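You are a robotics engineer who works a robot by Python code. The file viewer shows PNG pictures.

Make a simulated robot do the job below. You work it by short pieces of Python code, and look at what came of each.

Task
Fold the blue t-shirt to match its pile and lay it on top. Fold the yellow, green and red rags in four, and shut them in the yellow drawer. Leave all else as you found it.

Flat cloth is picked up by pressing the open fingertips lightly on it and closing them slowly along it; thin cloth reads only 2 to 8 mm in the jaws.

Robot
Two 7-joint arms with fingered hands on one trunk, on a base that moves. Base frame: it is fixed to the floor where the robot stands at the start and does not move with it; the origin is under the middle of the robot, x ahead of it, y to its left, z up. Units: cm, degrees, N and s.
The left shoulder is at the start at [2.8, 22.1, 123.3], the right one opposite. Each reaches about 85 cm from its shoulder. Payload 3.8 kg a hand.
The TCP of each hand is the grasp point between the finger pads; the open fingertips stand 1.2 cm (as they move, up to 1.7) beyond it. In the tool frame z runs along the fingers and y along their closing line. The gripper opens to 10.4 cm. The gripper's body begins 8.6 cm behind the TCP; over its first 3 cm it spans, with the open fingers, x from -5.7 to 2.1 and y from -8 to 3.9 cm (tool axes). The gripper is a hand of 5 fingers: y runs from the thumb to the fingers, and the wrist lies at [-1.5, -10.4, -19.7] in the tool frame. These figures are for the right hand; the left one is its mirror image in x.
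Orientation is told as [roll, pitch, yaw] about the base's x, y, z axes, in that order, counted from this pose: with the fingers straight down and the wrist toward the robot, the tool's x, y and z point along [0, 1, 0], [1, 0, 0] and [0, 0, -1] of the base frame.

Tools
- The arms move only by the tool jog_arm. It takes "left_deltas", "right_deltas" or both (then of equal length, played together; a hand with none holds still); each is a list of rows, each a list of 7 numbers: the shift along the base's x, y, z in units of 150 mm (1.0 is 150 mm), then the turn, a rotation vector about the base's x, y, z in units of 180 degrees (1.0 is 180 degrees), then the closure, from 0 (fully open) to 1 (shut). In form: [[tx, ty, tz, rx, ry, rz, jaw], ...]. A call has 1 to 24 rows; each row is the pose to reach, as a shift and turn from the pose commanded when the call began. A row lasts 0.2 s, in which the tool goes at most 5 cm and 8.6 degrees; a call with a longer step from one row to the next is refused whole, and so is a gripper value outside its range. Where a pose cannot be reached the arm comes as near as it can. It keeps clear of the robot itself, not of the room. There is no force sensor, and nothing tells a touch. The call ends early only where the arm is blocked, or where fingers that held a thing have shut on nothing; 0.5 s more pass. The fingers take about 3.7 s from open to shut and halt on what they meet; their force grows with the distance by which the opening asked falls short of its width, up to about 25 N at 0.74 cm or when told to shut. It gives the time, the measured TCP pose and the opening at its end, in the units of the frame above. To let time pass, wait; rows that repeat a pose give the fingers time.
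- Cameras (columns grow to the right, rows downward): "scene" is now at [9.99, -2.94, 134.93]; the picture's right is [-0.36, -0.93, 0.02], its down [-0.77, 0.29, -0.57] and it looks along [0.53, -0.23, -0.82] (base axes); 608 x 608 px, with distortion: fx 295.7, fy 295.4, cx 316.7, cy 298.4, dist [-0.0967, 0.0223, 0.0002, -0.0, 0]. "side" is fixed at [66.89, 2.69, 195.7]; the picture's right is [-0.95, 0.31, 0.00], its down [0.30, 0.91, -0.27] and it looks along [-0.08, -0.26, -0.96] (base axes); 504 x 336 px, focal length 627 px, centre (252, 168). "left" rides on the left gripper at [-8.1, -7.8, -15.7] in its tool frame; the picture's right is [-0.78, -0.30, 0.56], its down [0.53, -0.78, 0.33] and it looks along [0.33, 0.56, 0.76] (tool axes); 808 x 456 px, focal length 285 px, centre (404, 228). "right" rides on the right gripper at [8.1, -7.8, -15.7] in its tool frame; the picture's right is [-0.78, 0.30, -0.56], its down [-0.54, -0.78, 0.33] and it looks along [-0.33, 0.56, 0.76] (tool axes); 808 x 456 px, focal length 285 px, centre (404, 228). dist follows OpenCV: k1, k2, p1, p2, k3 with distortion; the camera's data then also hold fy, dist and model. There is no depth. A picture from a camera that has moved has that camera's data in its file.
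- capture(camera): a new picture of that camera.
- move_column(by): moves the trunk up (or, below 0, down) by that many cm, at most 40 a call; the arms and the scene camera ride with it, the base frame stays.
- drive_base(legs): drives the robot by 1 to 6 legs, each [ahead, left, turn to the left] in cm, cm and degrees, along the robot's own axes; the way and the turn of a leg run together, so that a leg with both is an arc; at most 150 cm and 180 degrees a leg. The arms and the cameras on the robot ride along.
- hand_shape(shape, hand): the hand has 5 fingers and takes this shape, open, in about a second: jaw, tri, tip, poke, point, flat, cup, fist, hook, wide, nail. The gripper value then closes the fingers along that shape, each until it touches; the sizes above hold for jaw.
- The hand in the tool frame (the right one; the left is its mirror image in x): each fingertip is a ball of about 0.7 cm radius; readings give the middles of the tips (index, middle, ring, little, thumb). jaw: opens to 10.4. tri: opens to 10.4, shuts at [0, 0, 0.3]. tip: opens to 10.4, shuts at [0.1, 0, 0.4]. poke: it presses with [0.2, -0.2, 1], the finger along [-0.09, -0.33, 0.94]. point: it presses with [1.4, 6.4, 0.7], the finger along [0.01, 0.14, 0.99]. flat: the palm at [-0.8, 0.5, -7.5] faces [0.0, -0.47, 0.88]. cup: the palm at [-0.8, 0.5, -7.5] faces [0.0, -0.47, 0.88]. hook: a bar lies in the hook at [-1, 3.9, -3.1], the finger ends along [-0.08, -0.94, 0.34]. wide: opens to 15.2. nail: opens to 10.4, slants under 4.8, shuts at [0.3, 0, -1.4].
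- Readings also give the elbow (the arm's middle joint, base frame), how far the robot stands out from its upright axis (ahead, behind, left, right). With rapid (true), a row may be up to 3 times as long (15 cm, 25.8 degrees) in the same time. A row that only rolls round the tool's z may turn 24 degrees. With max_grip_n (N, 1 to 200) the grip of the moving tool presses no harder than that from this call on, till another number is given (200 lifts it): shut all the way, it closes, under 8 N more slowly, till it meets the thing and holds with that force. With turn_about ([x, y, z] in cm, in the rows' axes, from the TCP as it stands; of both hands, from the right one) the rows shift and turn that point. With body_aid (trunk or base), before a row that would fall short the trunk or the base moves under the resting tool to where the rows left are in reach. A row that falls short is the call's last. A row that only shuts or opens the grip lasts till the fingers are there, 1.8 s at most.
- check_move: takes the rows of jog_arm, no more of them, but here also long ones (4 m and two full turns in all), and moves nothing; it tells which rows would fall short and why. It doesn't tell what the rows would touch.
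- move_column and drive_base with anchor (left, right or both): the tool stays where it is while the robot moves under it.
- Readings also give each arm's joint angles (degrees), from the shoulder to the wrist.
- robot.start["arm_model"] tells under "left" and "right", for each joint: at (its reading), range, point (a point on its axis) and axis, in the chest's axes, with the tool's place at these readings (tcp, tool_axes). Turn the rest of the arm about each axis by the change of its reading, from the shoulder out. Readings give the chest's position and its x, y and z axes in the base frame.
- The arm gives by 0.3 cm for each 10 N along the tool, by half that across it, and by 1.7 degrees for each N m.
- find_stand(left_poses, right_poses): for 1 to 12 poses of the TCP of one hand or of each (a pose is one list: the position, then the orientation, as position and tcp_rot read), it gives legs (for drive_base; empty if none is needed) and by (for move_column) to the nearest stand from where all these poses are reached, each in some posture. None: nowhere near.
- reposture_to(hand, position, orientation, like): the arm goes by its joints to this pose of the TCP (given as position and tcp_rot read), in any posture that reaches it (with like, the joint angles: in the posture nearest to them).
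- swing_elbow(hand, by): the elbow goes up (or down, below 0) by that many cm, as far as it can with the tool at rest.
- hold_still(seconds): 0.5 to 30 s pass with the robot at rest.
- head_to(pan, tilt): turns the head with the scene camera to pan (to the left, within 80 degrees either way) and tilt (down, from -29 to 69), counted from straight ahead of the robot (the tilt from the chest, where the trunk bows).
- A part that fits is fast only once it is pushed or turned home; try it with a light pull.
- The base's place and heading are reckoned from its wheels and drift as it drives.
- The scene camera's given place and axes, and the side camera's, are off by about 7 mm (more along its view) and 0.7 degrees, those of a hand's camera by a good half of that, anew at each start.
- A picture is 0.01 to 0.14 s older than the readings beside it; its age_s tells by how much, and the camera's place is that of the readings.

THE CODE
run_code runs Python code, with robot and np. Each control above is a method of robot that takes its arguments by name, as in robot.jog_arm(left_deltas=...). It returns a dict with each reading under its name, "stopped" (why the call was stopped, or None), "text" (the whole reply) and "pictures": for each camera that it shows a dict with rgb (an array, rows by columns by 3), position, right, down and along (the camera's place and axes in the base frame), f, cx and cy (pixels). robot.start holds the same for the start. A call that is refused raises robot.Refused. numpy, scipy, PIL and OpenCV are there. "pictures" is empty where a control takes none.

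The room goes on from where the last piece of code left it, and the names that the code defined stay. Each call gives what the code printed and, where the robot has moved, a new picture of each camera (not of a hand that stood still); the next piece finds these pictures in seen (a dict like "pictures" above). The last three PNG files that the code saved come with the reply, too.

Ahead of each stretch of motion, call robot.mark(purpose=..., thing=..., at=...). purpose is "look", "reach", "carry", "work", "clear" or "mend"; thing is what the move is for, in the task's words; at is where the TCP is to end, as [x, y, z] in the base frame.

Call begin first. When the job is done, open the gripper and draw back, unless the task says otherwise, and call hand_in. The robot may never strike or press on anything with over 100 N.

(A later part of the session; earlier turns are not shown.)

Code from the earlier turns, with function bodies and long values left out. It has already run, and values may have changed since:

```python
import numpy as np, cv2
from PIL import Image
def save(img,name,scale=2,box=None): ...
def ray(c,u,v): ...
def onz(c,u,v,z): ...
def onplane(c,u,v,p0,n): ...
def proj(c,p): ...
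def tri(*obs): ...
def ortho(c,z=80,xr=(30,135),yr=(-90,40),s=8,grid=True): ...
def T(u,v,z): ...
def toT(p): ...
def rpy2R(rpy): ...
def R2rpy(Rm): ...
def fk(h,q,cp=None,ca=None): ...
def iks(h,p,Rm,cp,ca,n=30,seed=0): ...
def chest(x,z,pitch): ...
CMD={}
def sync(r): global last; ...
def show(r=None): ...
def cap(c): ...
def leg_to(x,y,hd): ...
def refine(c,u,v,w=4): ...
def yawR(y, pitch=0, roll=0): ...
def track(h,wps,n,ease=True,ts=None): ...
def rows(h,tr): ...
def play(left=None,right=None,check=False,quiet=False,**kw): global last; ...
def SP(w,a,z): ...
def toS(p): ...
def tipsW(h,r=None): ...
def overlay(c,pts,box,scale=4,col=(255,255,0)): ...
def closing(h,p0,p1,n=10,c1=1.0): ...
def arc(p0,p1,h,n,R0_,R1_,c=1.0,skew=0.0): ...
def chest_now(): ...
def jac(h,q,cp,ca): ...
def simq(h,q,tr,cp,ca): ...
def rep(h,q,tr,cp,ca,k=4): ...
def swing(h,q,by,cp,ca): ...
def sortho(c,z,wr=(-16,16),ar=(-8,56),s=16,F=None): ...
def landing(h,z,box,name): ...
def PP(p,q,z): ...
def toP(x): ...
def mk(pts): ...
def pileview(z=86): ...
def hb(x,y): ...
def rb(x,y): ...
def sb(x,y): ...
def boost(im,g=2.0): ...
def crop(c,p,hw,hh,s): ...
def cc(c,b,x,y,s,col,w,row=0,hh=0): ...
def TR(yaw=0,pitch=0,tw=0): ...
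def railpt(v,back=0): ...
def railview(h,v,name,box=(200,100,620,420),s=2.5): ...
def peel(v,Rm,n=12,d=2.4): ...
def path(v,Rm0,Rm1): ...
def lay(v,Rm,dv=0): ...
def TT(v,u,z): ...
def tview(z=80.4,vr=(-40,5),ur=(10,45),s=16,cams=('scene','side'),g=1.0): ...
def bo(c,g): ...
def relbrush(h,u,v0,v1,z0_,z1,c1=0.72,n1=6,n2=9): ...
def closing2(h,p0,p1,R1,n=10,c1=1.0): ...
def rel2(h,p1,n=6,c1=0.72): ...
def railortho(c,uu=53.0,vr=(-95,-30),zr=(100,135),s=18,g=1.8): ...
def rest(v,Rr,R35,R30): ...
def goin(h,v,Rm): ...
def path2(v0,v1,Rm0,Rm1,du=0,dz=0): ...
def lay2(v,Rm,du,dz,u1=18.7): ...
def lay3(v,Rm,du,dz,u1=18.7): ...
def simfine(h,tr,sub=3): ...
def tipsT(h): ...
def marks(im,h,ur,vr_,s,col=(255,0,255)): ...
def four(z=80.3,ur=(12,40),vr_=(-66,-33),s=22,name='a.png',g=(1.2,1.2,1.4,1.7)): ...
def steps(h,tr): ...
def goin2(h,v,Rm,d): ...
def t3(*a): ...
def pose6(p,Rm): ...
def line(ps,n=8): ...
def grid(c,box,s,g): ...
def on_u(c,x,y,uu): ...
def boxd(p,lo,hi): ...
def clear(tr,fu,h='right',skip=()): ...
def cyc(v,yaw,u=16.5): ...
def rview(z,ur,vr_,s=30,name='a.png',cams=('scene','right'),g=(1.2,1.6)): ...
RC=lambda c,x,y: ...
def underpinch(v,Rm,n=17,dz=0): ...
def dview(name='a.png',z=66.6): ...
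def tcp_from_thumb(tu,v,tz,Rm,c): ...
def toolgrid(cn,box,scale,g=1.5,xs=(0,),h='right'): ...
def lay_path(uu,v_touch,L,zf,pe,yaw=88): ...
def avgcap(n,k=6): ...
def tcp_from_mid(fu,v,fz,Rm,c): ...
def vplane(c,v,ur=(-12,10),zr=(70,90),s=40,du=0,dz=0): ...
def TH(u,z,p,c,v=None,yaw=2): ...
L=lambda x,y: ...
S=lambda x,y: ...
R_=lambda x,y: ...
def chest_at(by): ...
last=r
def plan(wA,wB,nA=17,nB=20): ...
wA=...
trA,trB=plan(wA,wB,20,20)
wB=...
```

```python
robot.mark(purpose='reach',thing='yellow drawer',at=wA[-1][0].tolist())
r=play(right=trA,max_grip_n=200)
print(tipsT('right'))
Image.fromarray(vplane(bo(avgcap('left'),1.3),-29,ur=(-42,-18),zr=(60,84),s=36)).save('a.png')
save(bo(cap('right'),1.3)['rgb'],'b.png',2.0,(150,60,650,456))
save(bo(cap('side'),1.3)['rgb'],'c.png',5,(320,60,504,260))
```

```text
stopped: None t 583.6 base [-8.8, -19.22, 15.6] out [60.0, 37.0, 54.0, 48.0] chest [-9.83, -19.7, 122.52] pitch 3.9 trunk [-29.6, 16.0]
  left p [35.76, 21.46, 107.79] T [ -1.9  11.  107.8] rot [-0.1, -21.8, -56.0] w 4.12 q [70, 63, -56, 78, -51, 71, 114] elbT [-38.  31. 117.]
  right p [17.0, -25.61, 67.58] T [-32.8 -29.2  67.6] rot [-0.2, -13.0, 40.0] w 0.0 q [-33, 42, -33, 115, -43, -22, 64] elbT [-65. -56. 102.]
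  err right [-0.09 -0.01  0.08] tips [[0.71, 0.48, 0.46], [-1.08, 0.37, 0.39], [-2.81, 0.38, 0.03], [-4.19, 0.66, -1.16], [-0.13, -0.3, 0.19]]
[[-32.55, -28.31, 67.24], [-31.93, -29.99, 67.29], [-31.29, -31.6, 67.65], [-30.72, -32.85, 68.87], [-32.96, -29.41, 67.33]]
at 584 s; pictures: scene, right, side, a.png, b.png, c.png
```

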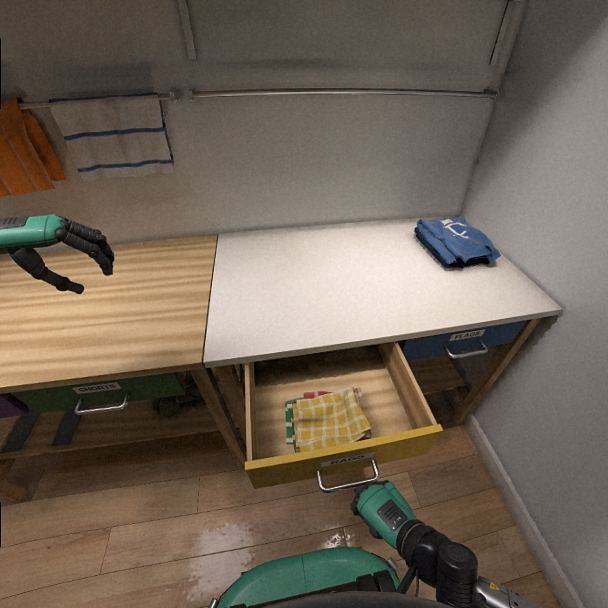

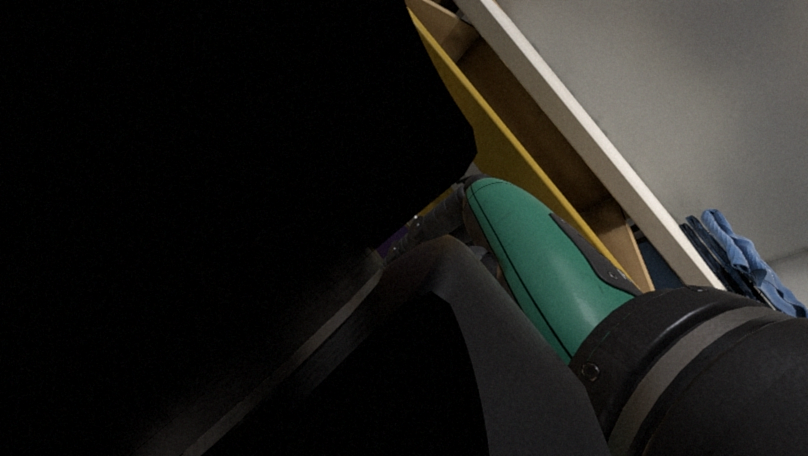

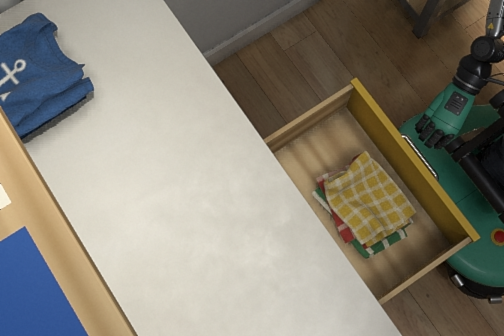

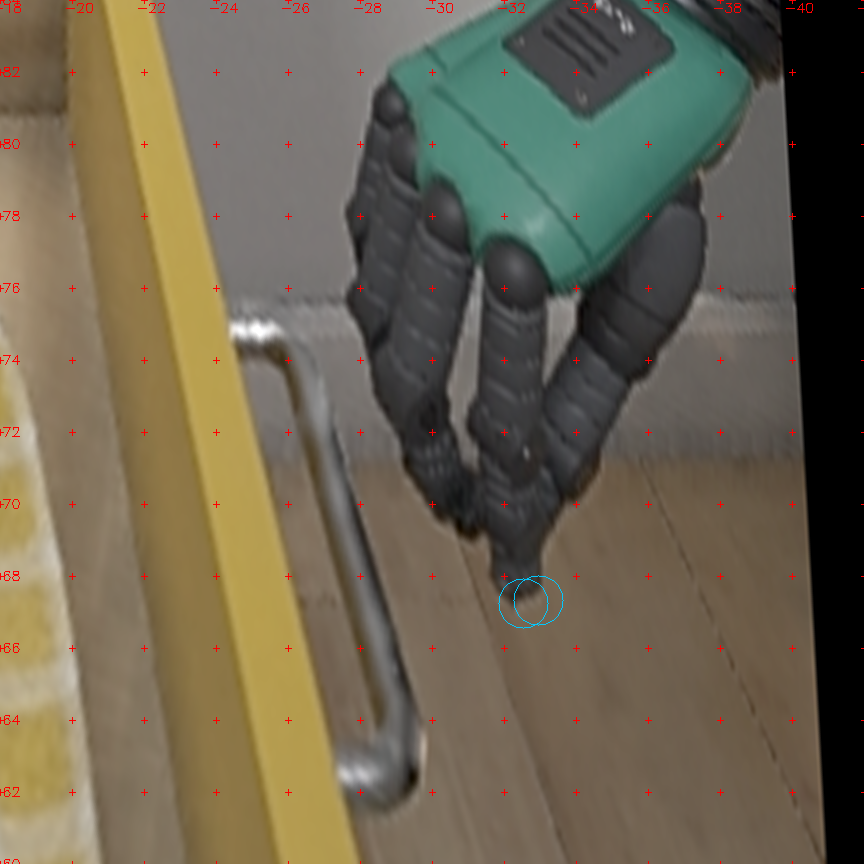

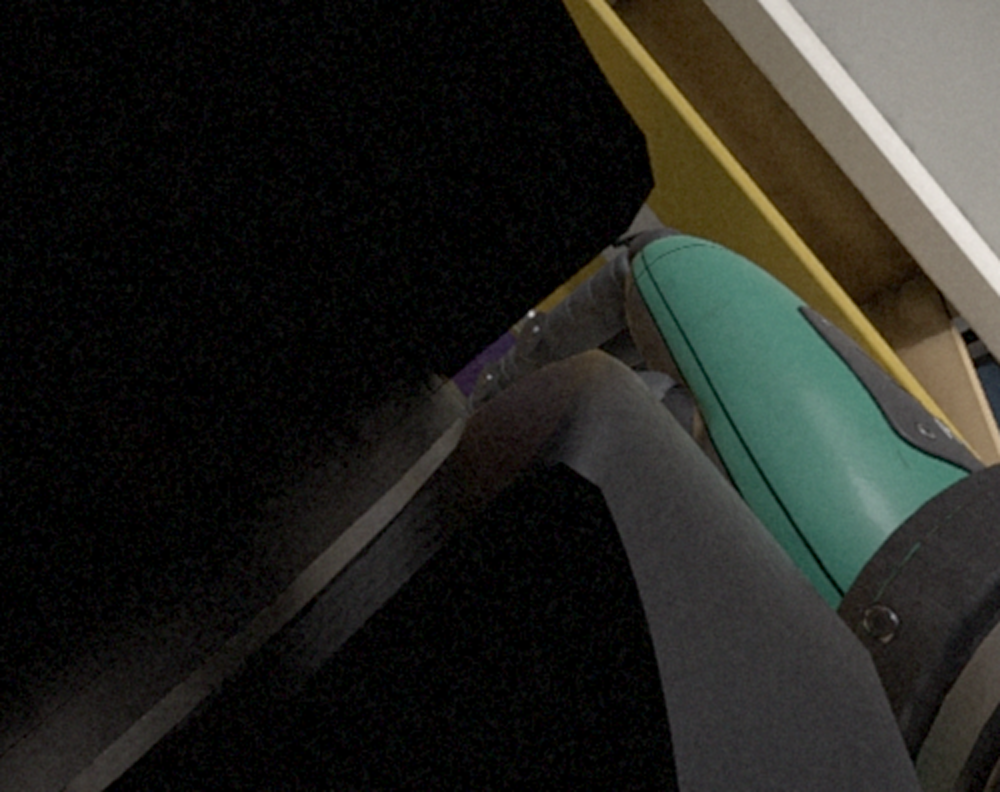

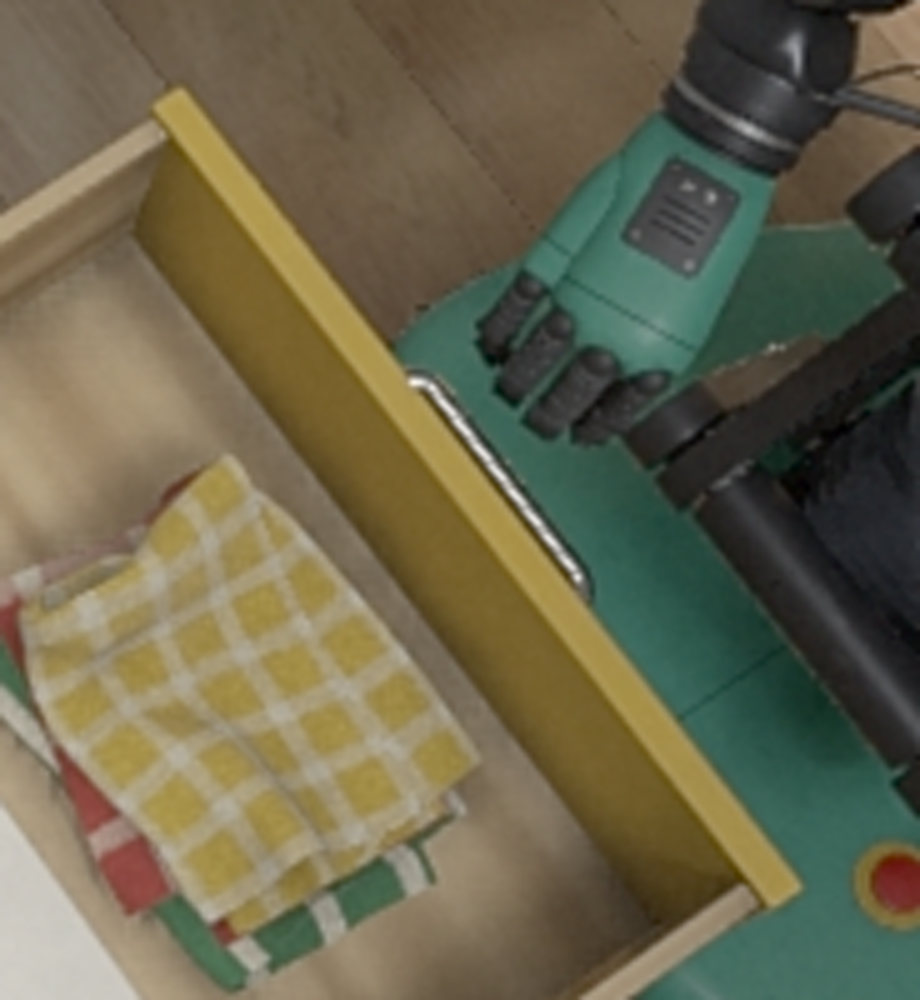

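```python
cr=cap('right'); print('cam now',toT(cr['position']).round(1))
p,Rm,_=CMD['right']
def camat(p1,R1):
    c=dict(cr); M=R1@Rm.T
    c['position']=p1+M@(np.array(cr['position'])-p)
    for k in ('right','down','along'): c[k]=M@np.array(cr[k])
    return c
c1=camat(T(-12,-33.7,89.3),TR(88,-20))
for n,(x,y) in [('lower L',(135,190)),('upper L',(165,25)),('lower edge',(0,268)),('upper edge',(0,50))]:
    o,d=ray(c1,x+4.7,y+3); a=toT(o); b=toT(o+d)-a
    print(n,[ (a+b*(v-a[1])/b[1]).round(1).tolist() for v in (-6,-12,-18)])
cd=cap('side')
for n,(x,y) in [('knuckle1',(680,420)),('knuckle2',(890,190)),('k1 outer',(660,405)),('k2 outer',(870,165))]:
    o,d=ray(cd,320+x/5,60+y/5); a=toT(o); b=toT(o+d)-a
    print(n,[ (a+b*(z-a[2])/b[2]).round(1).tolist() for z in (50,60,70,80,90)])
for yw,pt,tw in [(24,-13,0),(28,-13,0),(24,-13,10),(22,-16,18),(15,-22,18)]:
    print(yw,pt,tw,toT(p+TR(yw,pt,tw)@np.array([8.1,-7.8,-15.7])).round(1))
save(bo(cr,4.0)['rgb'],'a.png',1.4)
save(bo(cd,2.2)['rgb'],'b.png',7,(410,30,504,200))
```

```text
cam now [-46.2 -26.2  81.2]
lower L [[-42.0, -6.0, 49.1], [-38.8, -12.0, 56.9], [-35.6, -18.0, 64.8]]
upper L [[-42.6, -6.0, 79.6], [-39.3, -12.0, 82.9], [-36.0, -18.0, 86.2]]
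lower edge [[-64.9, -6.0, 0.1], [-58.2, -12.0, 15.2], [-51.6, -18.0, 30.4]]
upper edge [[-59.6, -6.0, 62.3], [-53.8, -12.0, 68.2], [-48.0, -18.0, 74.1]]
knuckle1 [[-44.6, -26.5, 50.0], [-39.9, -25.7, 60.0], [-35.3, -25.0, 70.0], [-30.7, -24.2, 80.0], [-26.0, -23.5, 90.0]]
knuckle2 [[-60.9, -30.0, 50.0], [-55.1, -29.0, 60.0], [-49.4, -28.0, 70.0], [-43.6, -27.0, 80.0], [-37.9, -26.0, 90.0]]
k1 outer [[-44.3, -27.6, 50.0], [-39.6, -26.8, 60.0], [-35.0, -26.0, 70.0], [-30.4, -25.1, 80.0], [-25.8, -24.3, 90.0]]
k2 outer [[-60.9, -31.6, 50.0], [-55.1, -30.5, 60.0], [-49.4, -29.4, 70.0], [-43.6, -28.3, 80.0], [-37.9, -27.2, 90.0]]
24 -13 0 [-46.2 -26.3  81. ]
28 -13 0 [-46.3 -27.3  81. ]
24 -13 10 [-45.2 -29.   82.2]
22 -16 18 [-45.2 -31.2  82.1]
15 -22 18 [-46.7 -30.   80.7]
at 584 s; pictures: a.png, b.png
```

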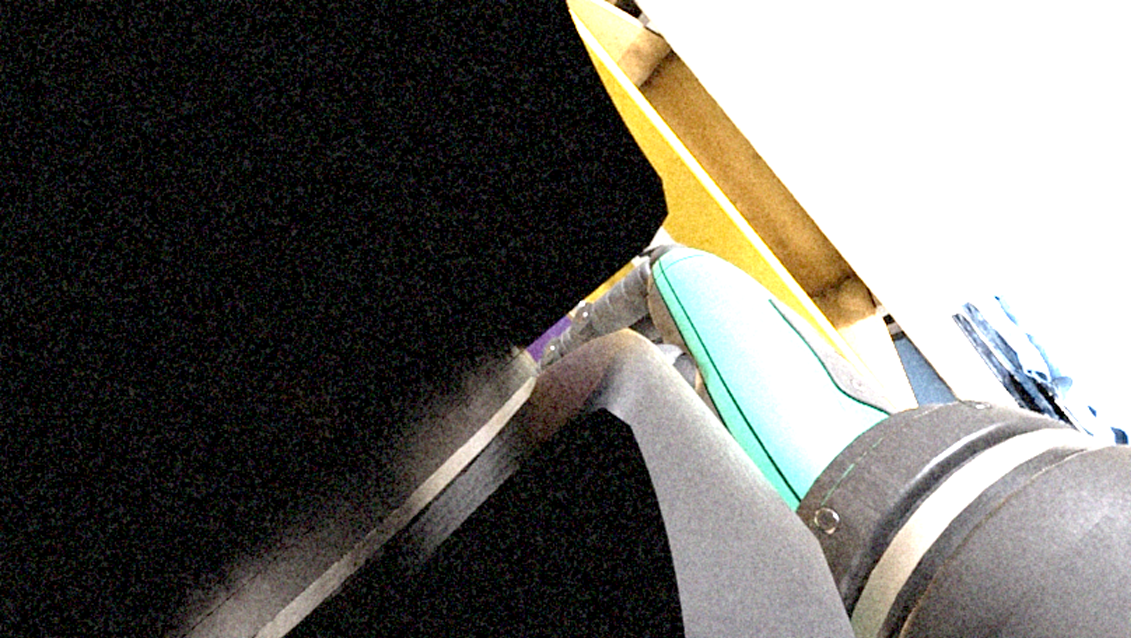

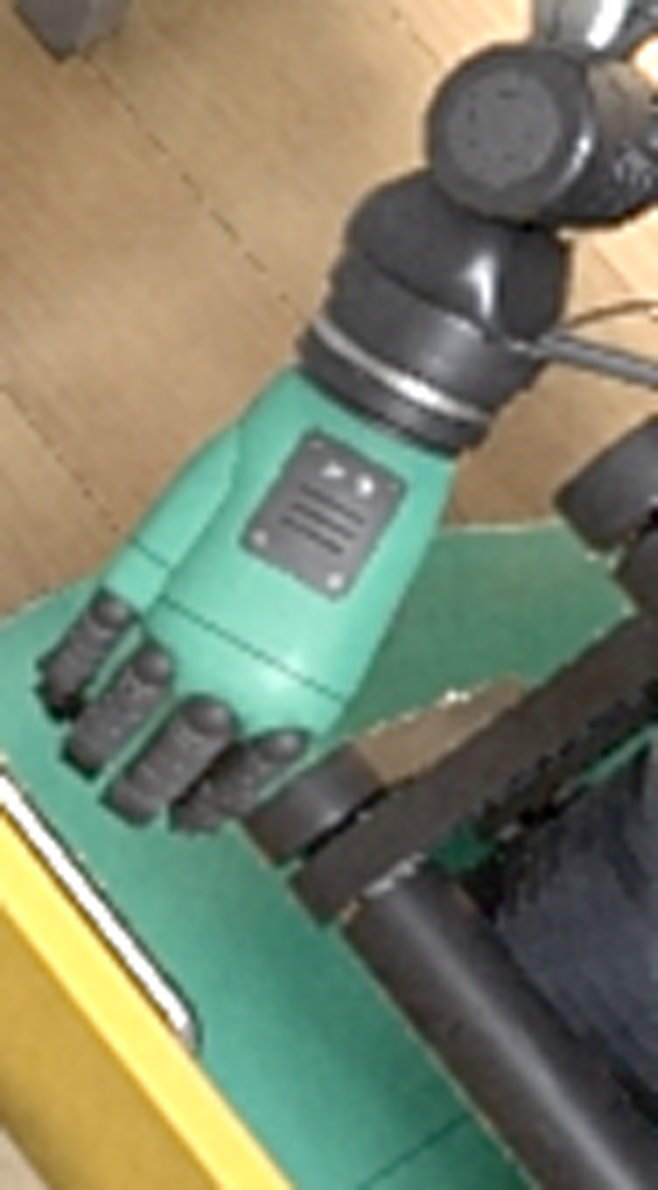

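```python
wB=[(T(-31.8,-29.2,67.4),TR(22,-14,17),1.0),(T(-25,-29.0,67.3),TR(16,-19,20),1.0),(T(-16,-28.5,67.3),TR(9,-25,16),1.0),(T(-6.3,-28.0,67.2),TR(5,-30,10),1.0)]
trB=track('right',wB,24,ts=[4.5,11,17,24])
print(steps('right',trB)); print([toT(p+R@np.array([8.1,-7.8,-15.7])).round(0).tolist() for p,R,_ in trB[:12]])
cp,ca=chest_now(); rep('right',np.array(last['right_joint angles']),trB,cp,ca,4)
play(right=trB,check=True)
```

```text
(np.float64(1.95), np.float64(3.54))
[[-46.0, -27.0, 81.0], [-46.0, -27.0, 82.0], [-45.0, -28.0, 82.0], [-45.0, -29.0, 82.0], [-44.0, -30.0, 82.0], [-44.0, -31.0, 82.0], [-43.0, -31.0, 82.0], [-42.0, -31.0, 82.0], [-41.0, -31.0, 82.0], [-40.0, -31.0, 82.0], [-38.0, -30.0, 81.0], [-37.0, -30.0, 81.0]]
   right 0 [-32, 42, -33, 114, -42, -20, 65] elbT [-64. -57. 102.] wrT [-45. -37.  84.] res 0.0
   right 4 [-29, 47, -32, 110, -33, -8, 72] elbT [-62. -58. 103.] wrT [-43. -41.  83.] res 0.0
   right 8 [-25, 43, -30, 105, -32, -2, 73] elbT [-62. -57. 101.] wrT [-41. -41.  82.] res 0.0
   right 12 [-18, 35, -29, 98, -33, -2, 73] elbT [-60. -54.  98.] wrT [-36. -40.  81.] res 0.0
   right 16 [-11, 24, -25, 90, -37, -4, 69] elbT [-57. -49.  95.] wrT [-31. -37.  80.] res 0.0
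   right 20 [-5, 15, -21, 82, -42, -3, 66] elbT [-55. -45.  94.] wrT [-27. -36.  79.] res 0.0
   right 23 [-2, 9, -17, 77, -46, -2, 63] elbT [-53. -42.  93.] wrT [-24. -35.  79.] res 0.0
every row is in reach
right fingertips at the last pose, as now bent (base frame): [[42.4, -16.4, 67.3], [43.1, -18.0, 67.0], [43.6, -19.6, 67.1], [43.9, -21.2, 68.0], [42.0, -17.4, 67.0]]
at 584 s; pictures: scene, side
```

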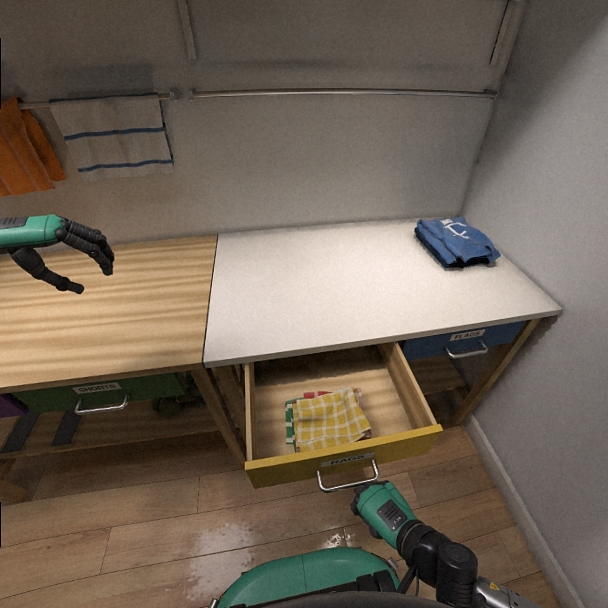

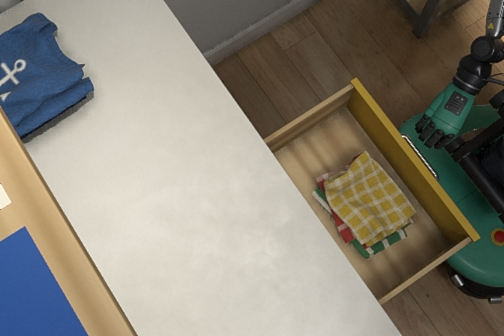

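```python
wB=[(T(-31.9,-29.3,66.8),TR(25,-14,9),1.0),(T(-25,-29.1,66.6),TR(20,-19,9),1.0),(T(-16,-28.7,66.6),TR(14,-25,5),1.0),(T(-7.2,-28.3,66.6),TR(10,-31,2),1.0)]
trB=track('right',wB,22,ts=[3,9.5,16,22])
print(steps('right',trB)); rep('right',np.array(last['right_joint angles']),trB,cp,ca,5)
t=robot.check_move(right_deltas=rows('right',trB))['text']; print(t)
if t.startswith('every row'):
    robot.mark(purpose='work',thing='yellow drawer',at=wB[-1][0].tolist())
    r=play(right=trB)
    print(tipsT('right'))
    Image.fromarray(vplane(bo(avgcap('left'),1.5),-29,ur=(-18,6),zr=(60,84),s=36)).save('a.png')
    save(bo(cap('right'),1.3)['rgb'],'b.png',2.0,(150,60,650,456))
    save(bo(cap('scene'),1.3)['rgb'],'c.png',3.5,(200,300,520,500))
```

```text
(np.float64(1.76), np.float64(2.8))
   right 0 [-32, 42, -33, 114, -42, -20, 65] elbT [-64. -57. 102.] wrT [-45. -37.  84.] res 0.0
   right 5 [-28, 43, -31, 108, -38, -10, 69] elbT [-63. -57. 102.] wrT [-43. -40.  82.] res 0.0
   right 10 [-20, 35, -30, 101, -39, -9, 68] elbT [-61. -54.  99.] wrT [-37. -38.  81.] res 0.0
   right 15 [-12, 21, -25, 90, -46, -8, 66] elbT [-58. -48.  95.] wrT [-31. -36.  80.] res 0.0
   right 20 [-5, 7, -15, 79, -56, -2, 63] elbT [-55. -41.  93.] wrT [-26. -34.  78.] res 0.0
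   right 21 [-4, 4, -13, 77, -57, 0, 62] elbT [-54. -40.  93.] wrT [-26. -34.  78.] res 0.0
every row is in reach
right fingertips at the last pose, as now bent (base frame): [[41.6, -16.9, 66.6], [42.3, -18.5, 66.5], [42.9, -20.1, 66.8], [43.1, -21.6, 67.9], [41.2, -17.9, 66.4]]
stopped: None t 588.4 base [-8.8, -19.22, 15.5] out [60.0, 37.0, 54.0, 36.0] chest [-9.92, -19.72, 122.48] pitch 3.9 trunk [-29.6, 16.0]
  left p [35.67, 21.46, 107.83] T [ -2.   11.  107.8] rot [0.0, -21.8, -56.0] w 4.12 q [70, 63, -56, 78, -51, 71, 114] elbT [-38.  31. 117.]
  right p [40.87, -17.97, 66.5] T [ -7.7 -28.3  66.5] rot [1.9, -31.0, 25.7] w 0.08 q [-5, 4, -12, 78, -58, 0, 62] elbT [-55. -40.  93.]
  err right [-0.51 -0.18 -0.1 ] tips [[0.69, 0.3, 0.44], [-1.13, -0.11, 0.02], [-2.67, -0.03, -0.12], [-4.27, 0.48, -1.17], [-0.01, -0.68, 0.11]]
[[-7.39, -27.56, 66.3], [-7.61, -29.46, 66.39], [-7.32, -30.97, 66.51], [-7.11, -32.6, 67.63], [-8.25, -28.43, 66.06]]
at 589 s; pictures: scene, right, side, a.png, b.png, c.png
```

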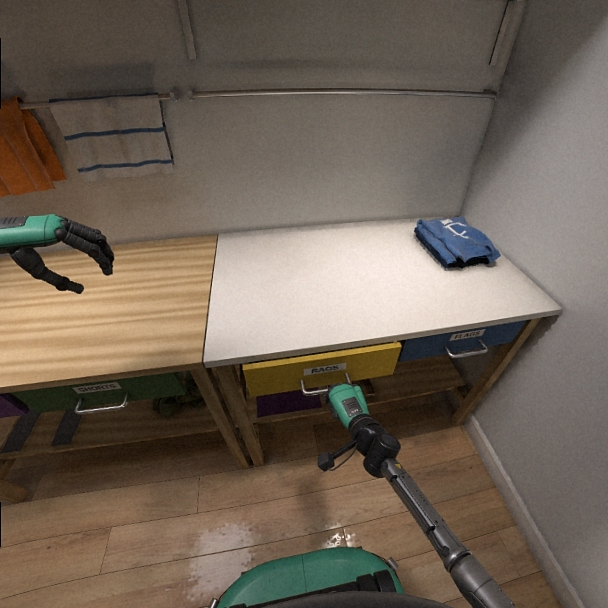

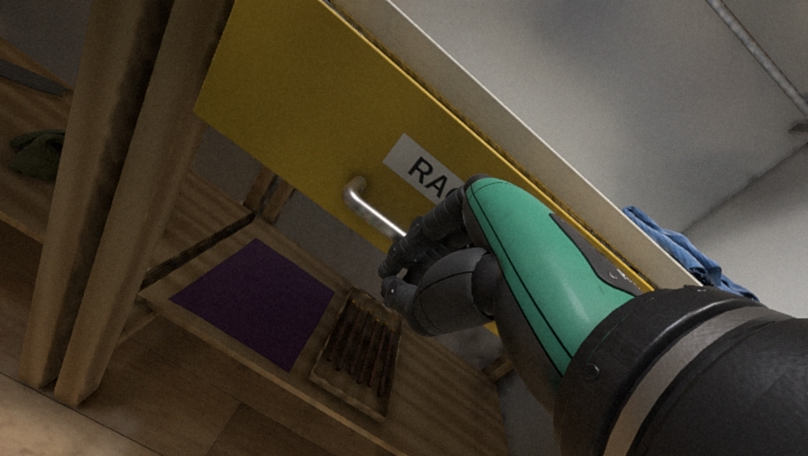

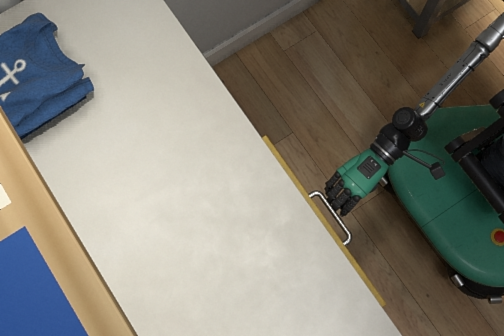

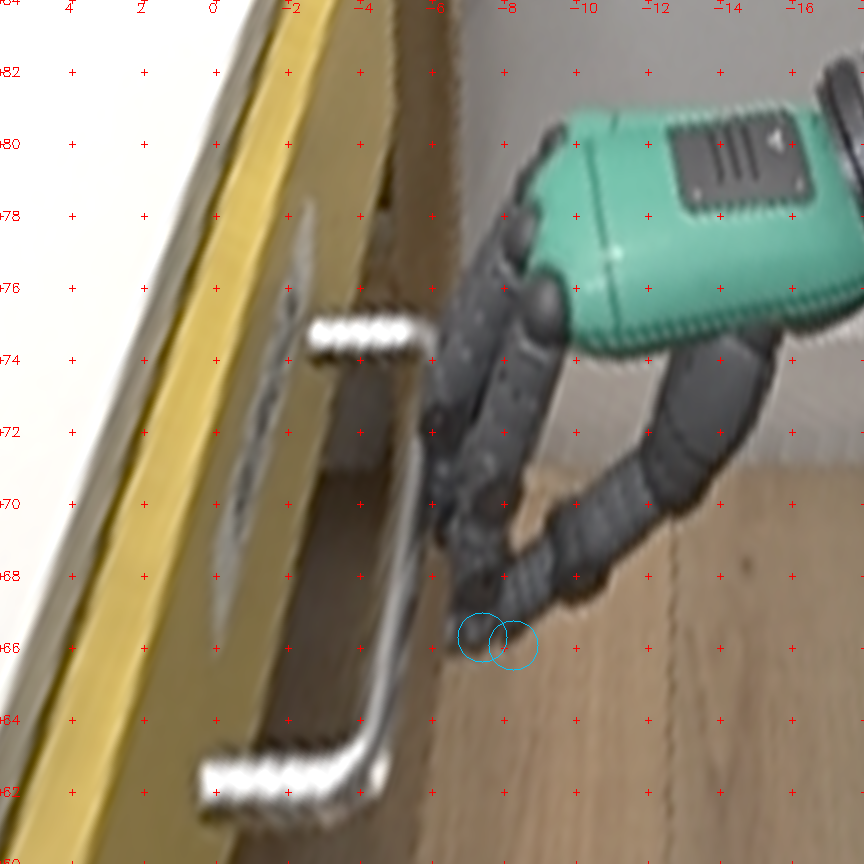

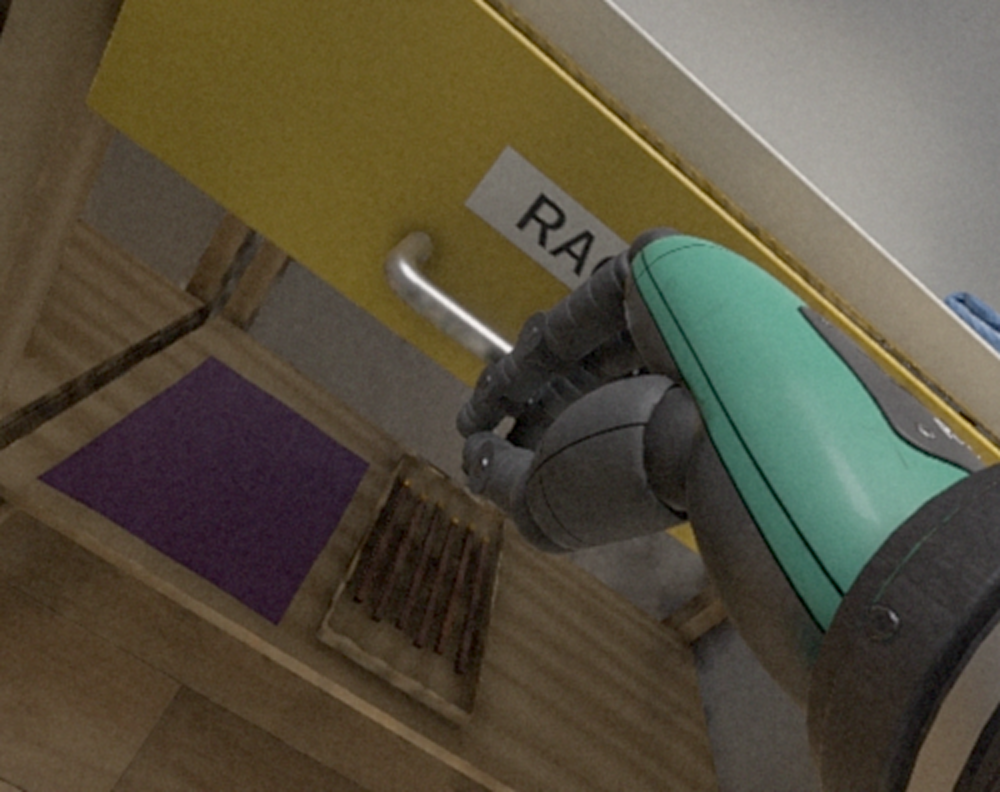

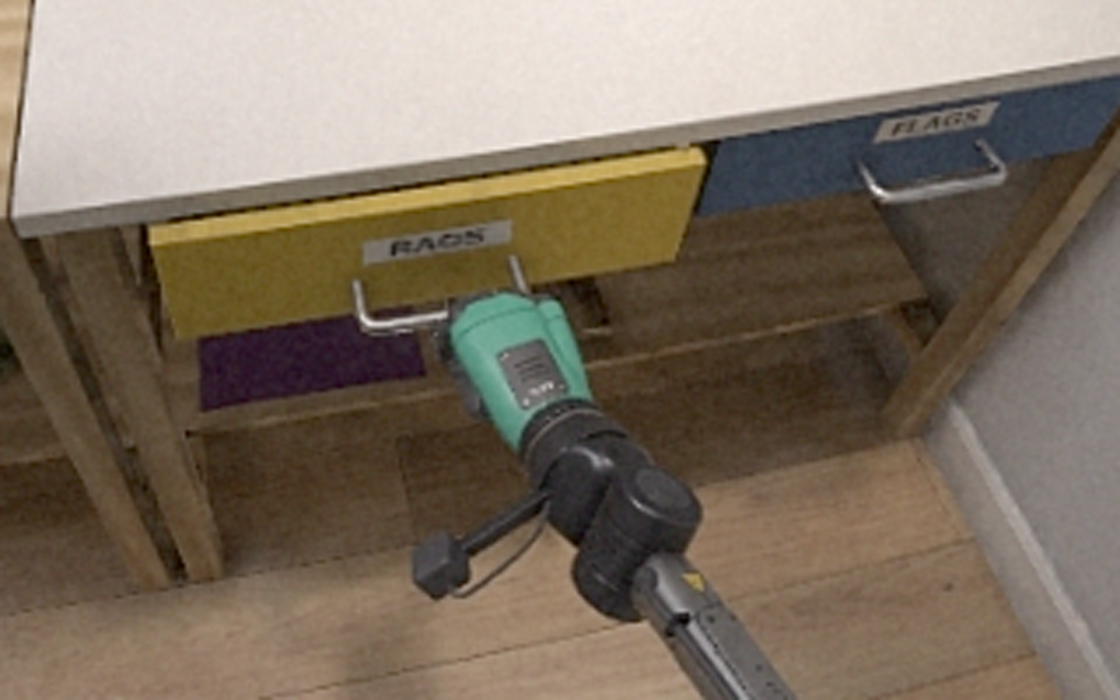

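```python
cs,cd=avgcap('scene'),avgcap('side')
ims=[sortho(bo(cs,1.5),68.6,(-10,8),(-84,-4),16,T),sortho(bo(cd,1.3),68.6,(-10,8),(-84,-4),16,T),sortho(bo(cd,1.3),77.1,(-10,8),(-84,-4),16,T)]
Image.fromarray(np.vstack(ims)).save('a.png')
```

```text
at 589 s; pictures: a.png
```

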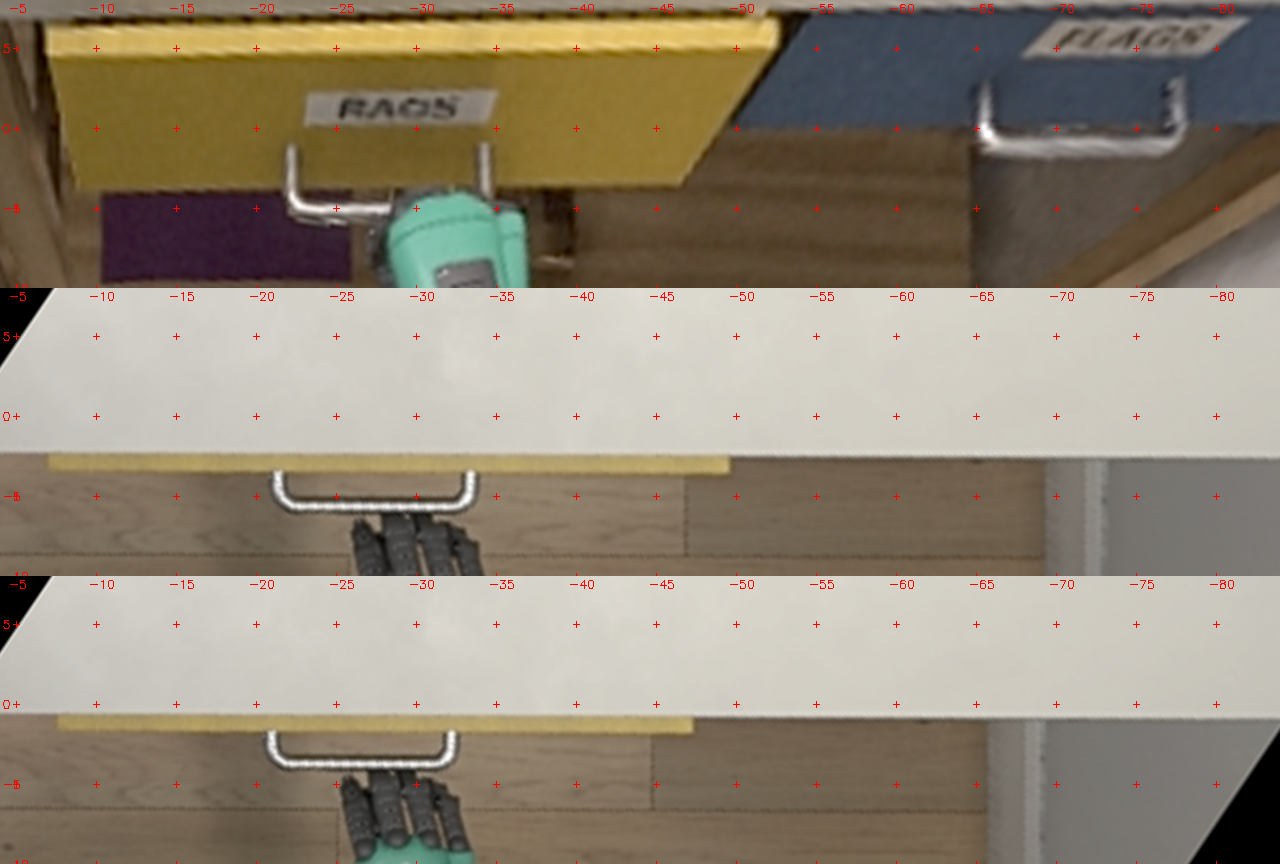

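```python
Rp=CMD['right'][1]
wps=[(T(-3.3,-28.3,66.6),Rp,1.0)]
tr=track('right',wps,7)
t=robot.check_move(right_deltas=rows('right',tr))['text']; print(t)
if t.startswith('every row'):
    robot.mark(purpose='work',thing='yellow drawer',at=wps[-1][0].tolist())
    r=play(right=tr)
    print(tipsT('right'))
    cs=avgcap('scene')
    Image.fromarray(sortho(bo(cs,1.6),68.6,(-8,8),(-84,-4),18,T)).save('a.png')
    save(bo(avgcap('right'),1.5)['rgb'],'b.png',1.6)
```

```text
every row is in reach
right fingertips at the last pose, as now bent (base frame): [[45.2, -15.9, 66.5], [45.5, -17.8, 66.5], [46.2, -19.2, 66.7], [46.8, -20.6, 67.9], [44.6, -17.0, 66.2]]
stopped: None t 590.4 base [-8.81, -19.23, 15.5] out [60.0, 37.0, 54.0, 36.0] chest [-10.01, -19.72, 122.47] pitch 3.9 trunk [-29.6, 16.0]
  left p [35.61, 21.43, 107.87] T [ -2.1  11.  107.9] rot [0.0, -21.8, -56.0] w 4.12 q [70, 63, -56, 78, -51, 71, 114] elbT [-38.  31. 117.]
  right p [44.46, -16.91, 66.54] T [ -4.  -28.3  66.5] rot [1.8, -31.1, 25.6] w 0.08 q [2, 3, -12, 71, -57, 0, 62] elbT [-51. -39.  93.]
  err right [-0.67 -0.18 -0.06] tips [[0.69, 0.3, 0.44], [-1.07, -0.36, 0.1], [-2.71, -0.08, -0.13], [-4.27, 0.48, -1.17], [-0.01, -0.68, 0.11]]
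[[-3.65, -27.52, 66.34], [-4.05, -29.38, 66.24], [-3.62, -30.98, 66.54], [-3.38, -32.55, 67.67], [-4.51, -28.39, 66.09]]
at 590 s; pictures: scene, right, side, a.png, b.png
```

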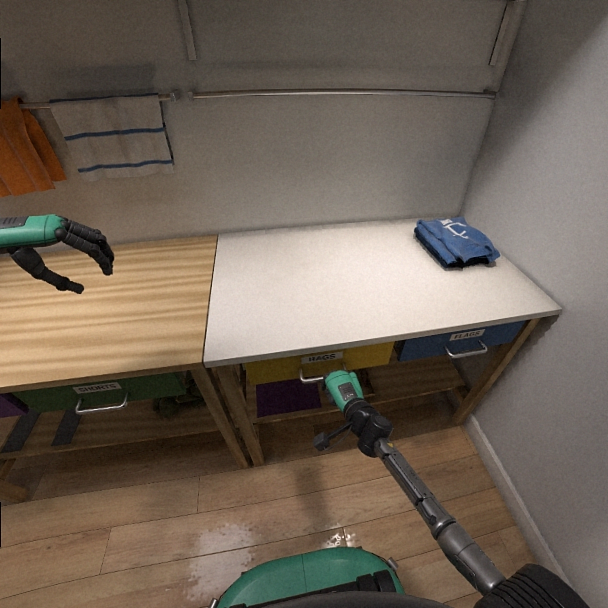

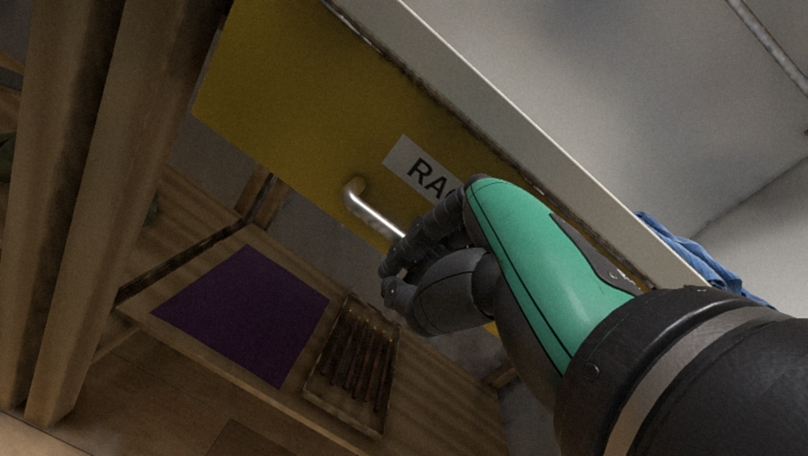

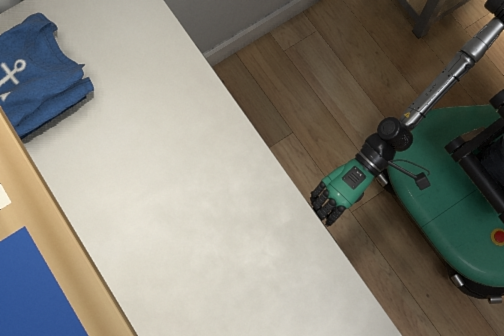

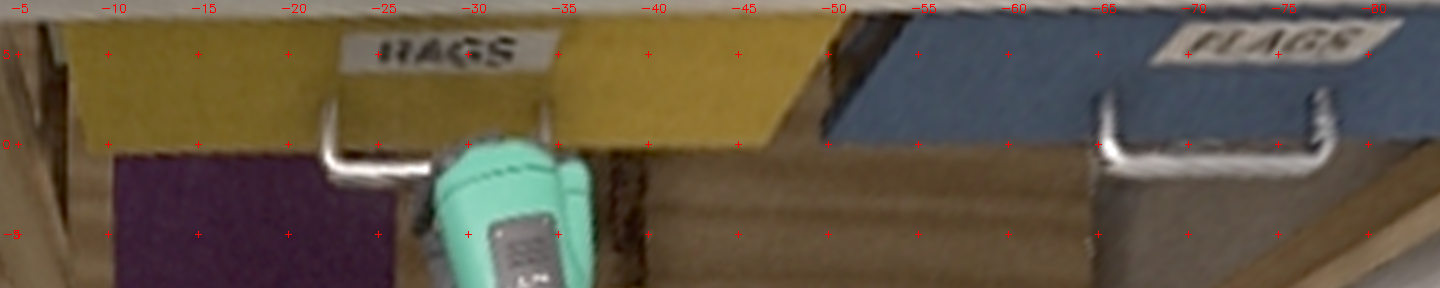

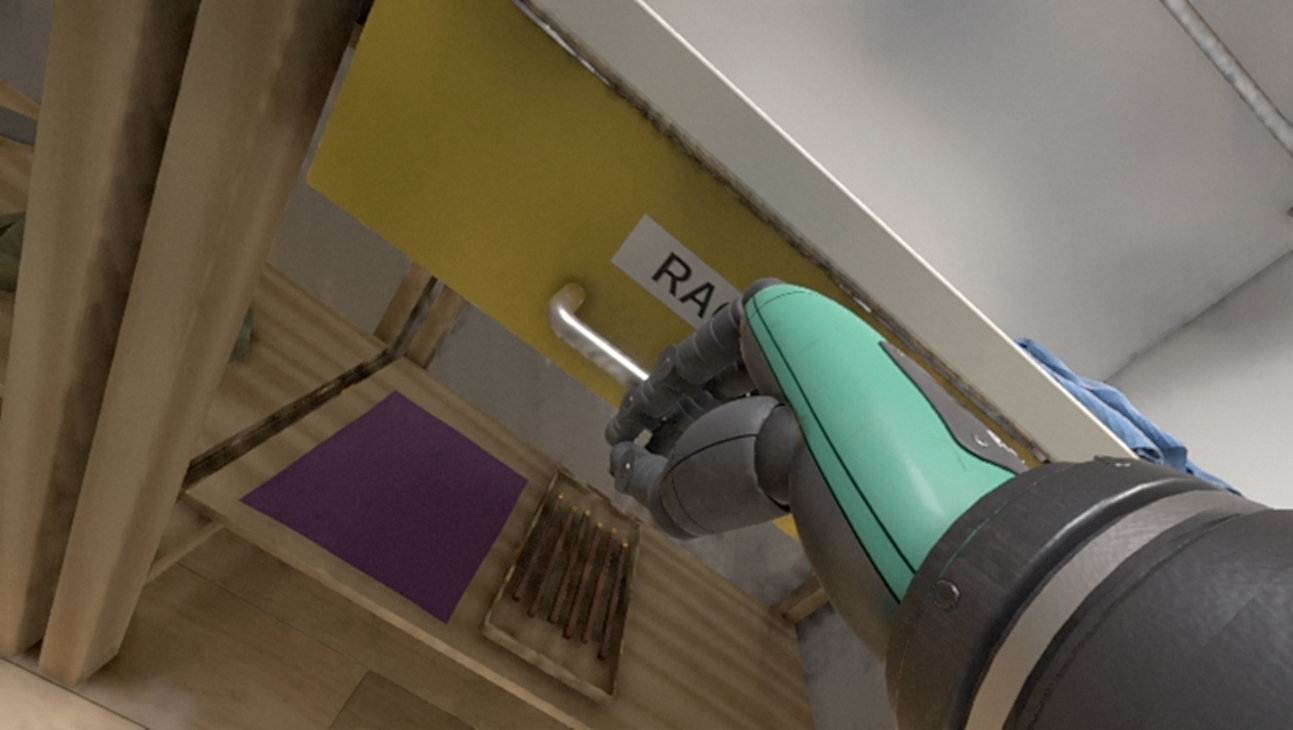

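```python
wps=[(T(-8.5,-28.8,67.3),Rp,1.0),(T(-15,-32.5,74),TR(12,-26,0),0.5),(T(-17,-36,84),TR(12,-20,0),0.0)]
trR=track('right',wps,21,ease=False,ts=[3,12,21])
pL,RL,cL=CMD['left']
trL=track('left',[(pL+(T(-6,3,0)-T(0,0,0)),RL,0.0)],21)
t=robot.check_move(right_deltas=rows('right',trR),left_deltas=rows('left',trL))['text']; print(t)
if t.startswith('every row'):
    robot.mark(purpose='clear',thing='yellow drawer',at=wps[-1][0].tolist())
    r=play(left=trL,right=trR)
    cs=avgcap('scene')
    Image.fromarray(sortho(bo(cs,1.6),68.6,(-8,8),(-84,-4),18,T)).save('a.png')
    save(bo(cs,1.2)['rgb'],'b.png',1.7)
    save(bo(cs,1.3)['rgb'],'c.png',9,(400,200,520,290))
```

```text
every row is in reach
left fingertips at the last pose, as now bent (base frame): [[30.2, 20.0, 108.5], [31.6, 21.0, 108.5], [33.0, 22.1, 108.8], [34.1, 23.1, 110.0], [27.8, 24.7, 106.5]]
right fingertips at the last pose, as now bent (base frame): [[34.0, -27.1, 83.8], [34.3, -29.0, 83.9], [35.1, -30.3, 84.2], [36.0, -31.6, 85.4], [33.4, -28.2, 83.8]]
stopped: None t 595.1 base [-8.8, -19.22, 15.5] out [54.0, 37.0, 56.0, 54.0] chest [-9.81, -19.72, 122.49] pitch 4.0 trunk [-29.6, 16.0]
  left p [29.22, 22.7, 107.76] T [ -7.9  14.  107.8] rot [-0.1, -21.8, -55.9] w 9.76 q [63, 77, -54, 90, -43, 69, 111] elbT [-44.  34. 119.]
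  right p [33.94, -27.89, 84.13] T [-17.1 -36.   84.1] rot [0.1, -20.2, 27.6] w 9.9 q [-18, 59, -21, 132, -10, -40, 61] elbT [-57. -63. 106.]
  err left [-0.03 -0.03  0.14] tips [[-0.61, 5.3, 0.46], [1.1, 5.87, 0.41], [2.75, 5.97, 0.11], [4.34, 5.7, -1.87], [-0.03, -5.96, 0.17]]
  err right [-0.1  -0.02  0.13] tips [[0.67, 5.84, 0.28], [-1.17, 5.87, 0.4], [-2.81, 6.1, 0.06], [-4.3, 5.67, -1.9], [0.0, -5.92, 0.24]]
at 596 s; pictures: scene, right, left, side, a.png, b.png, c.png
```

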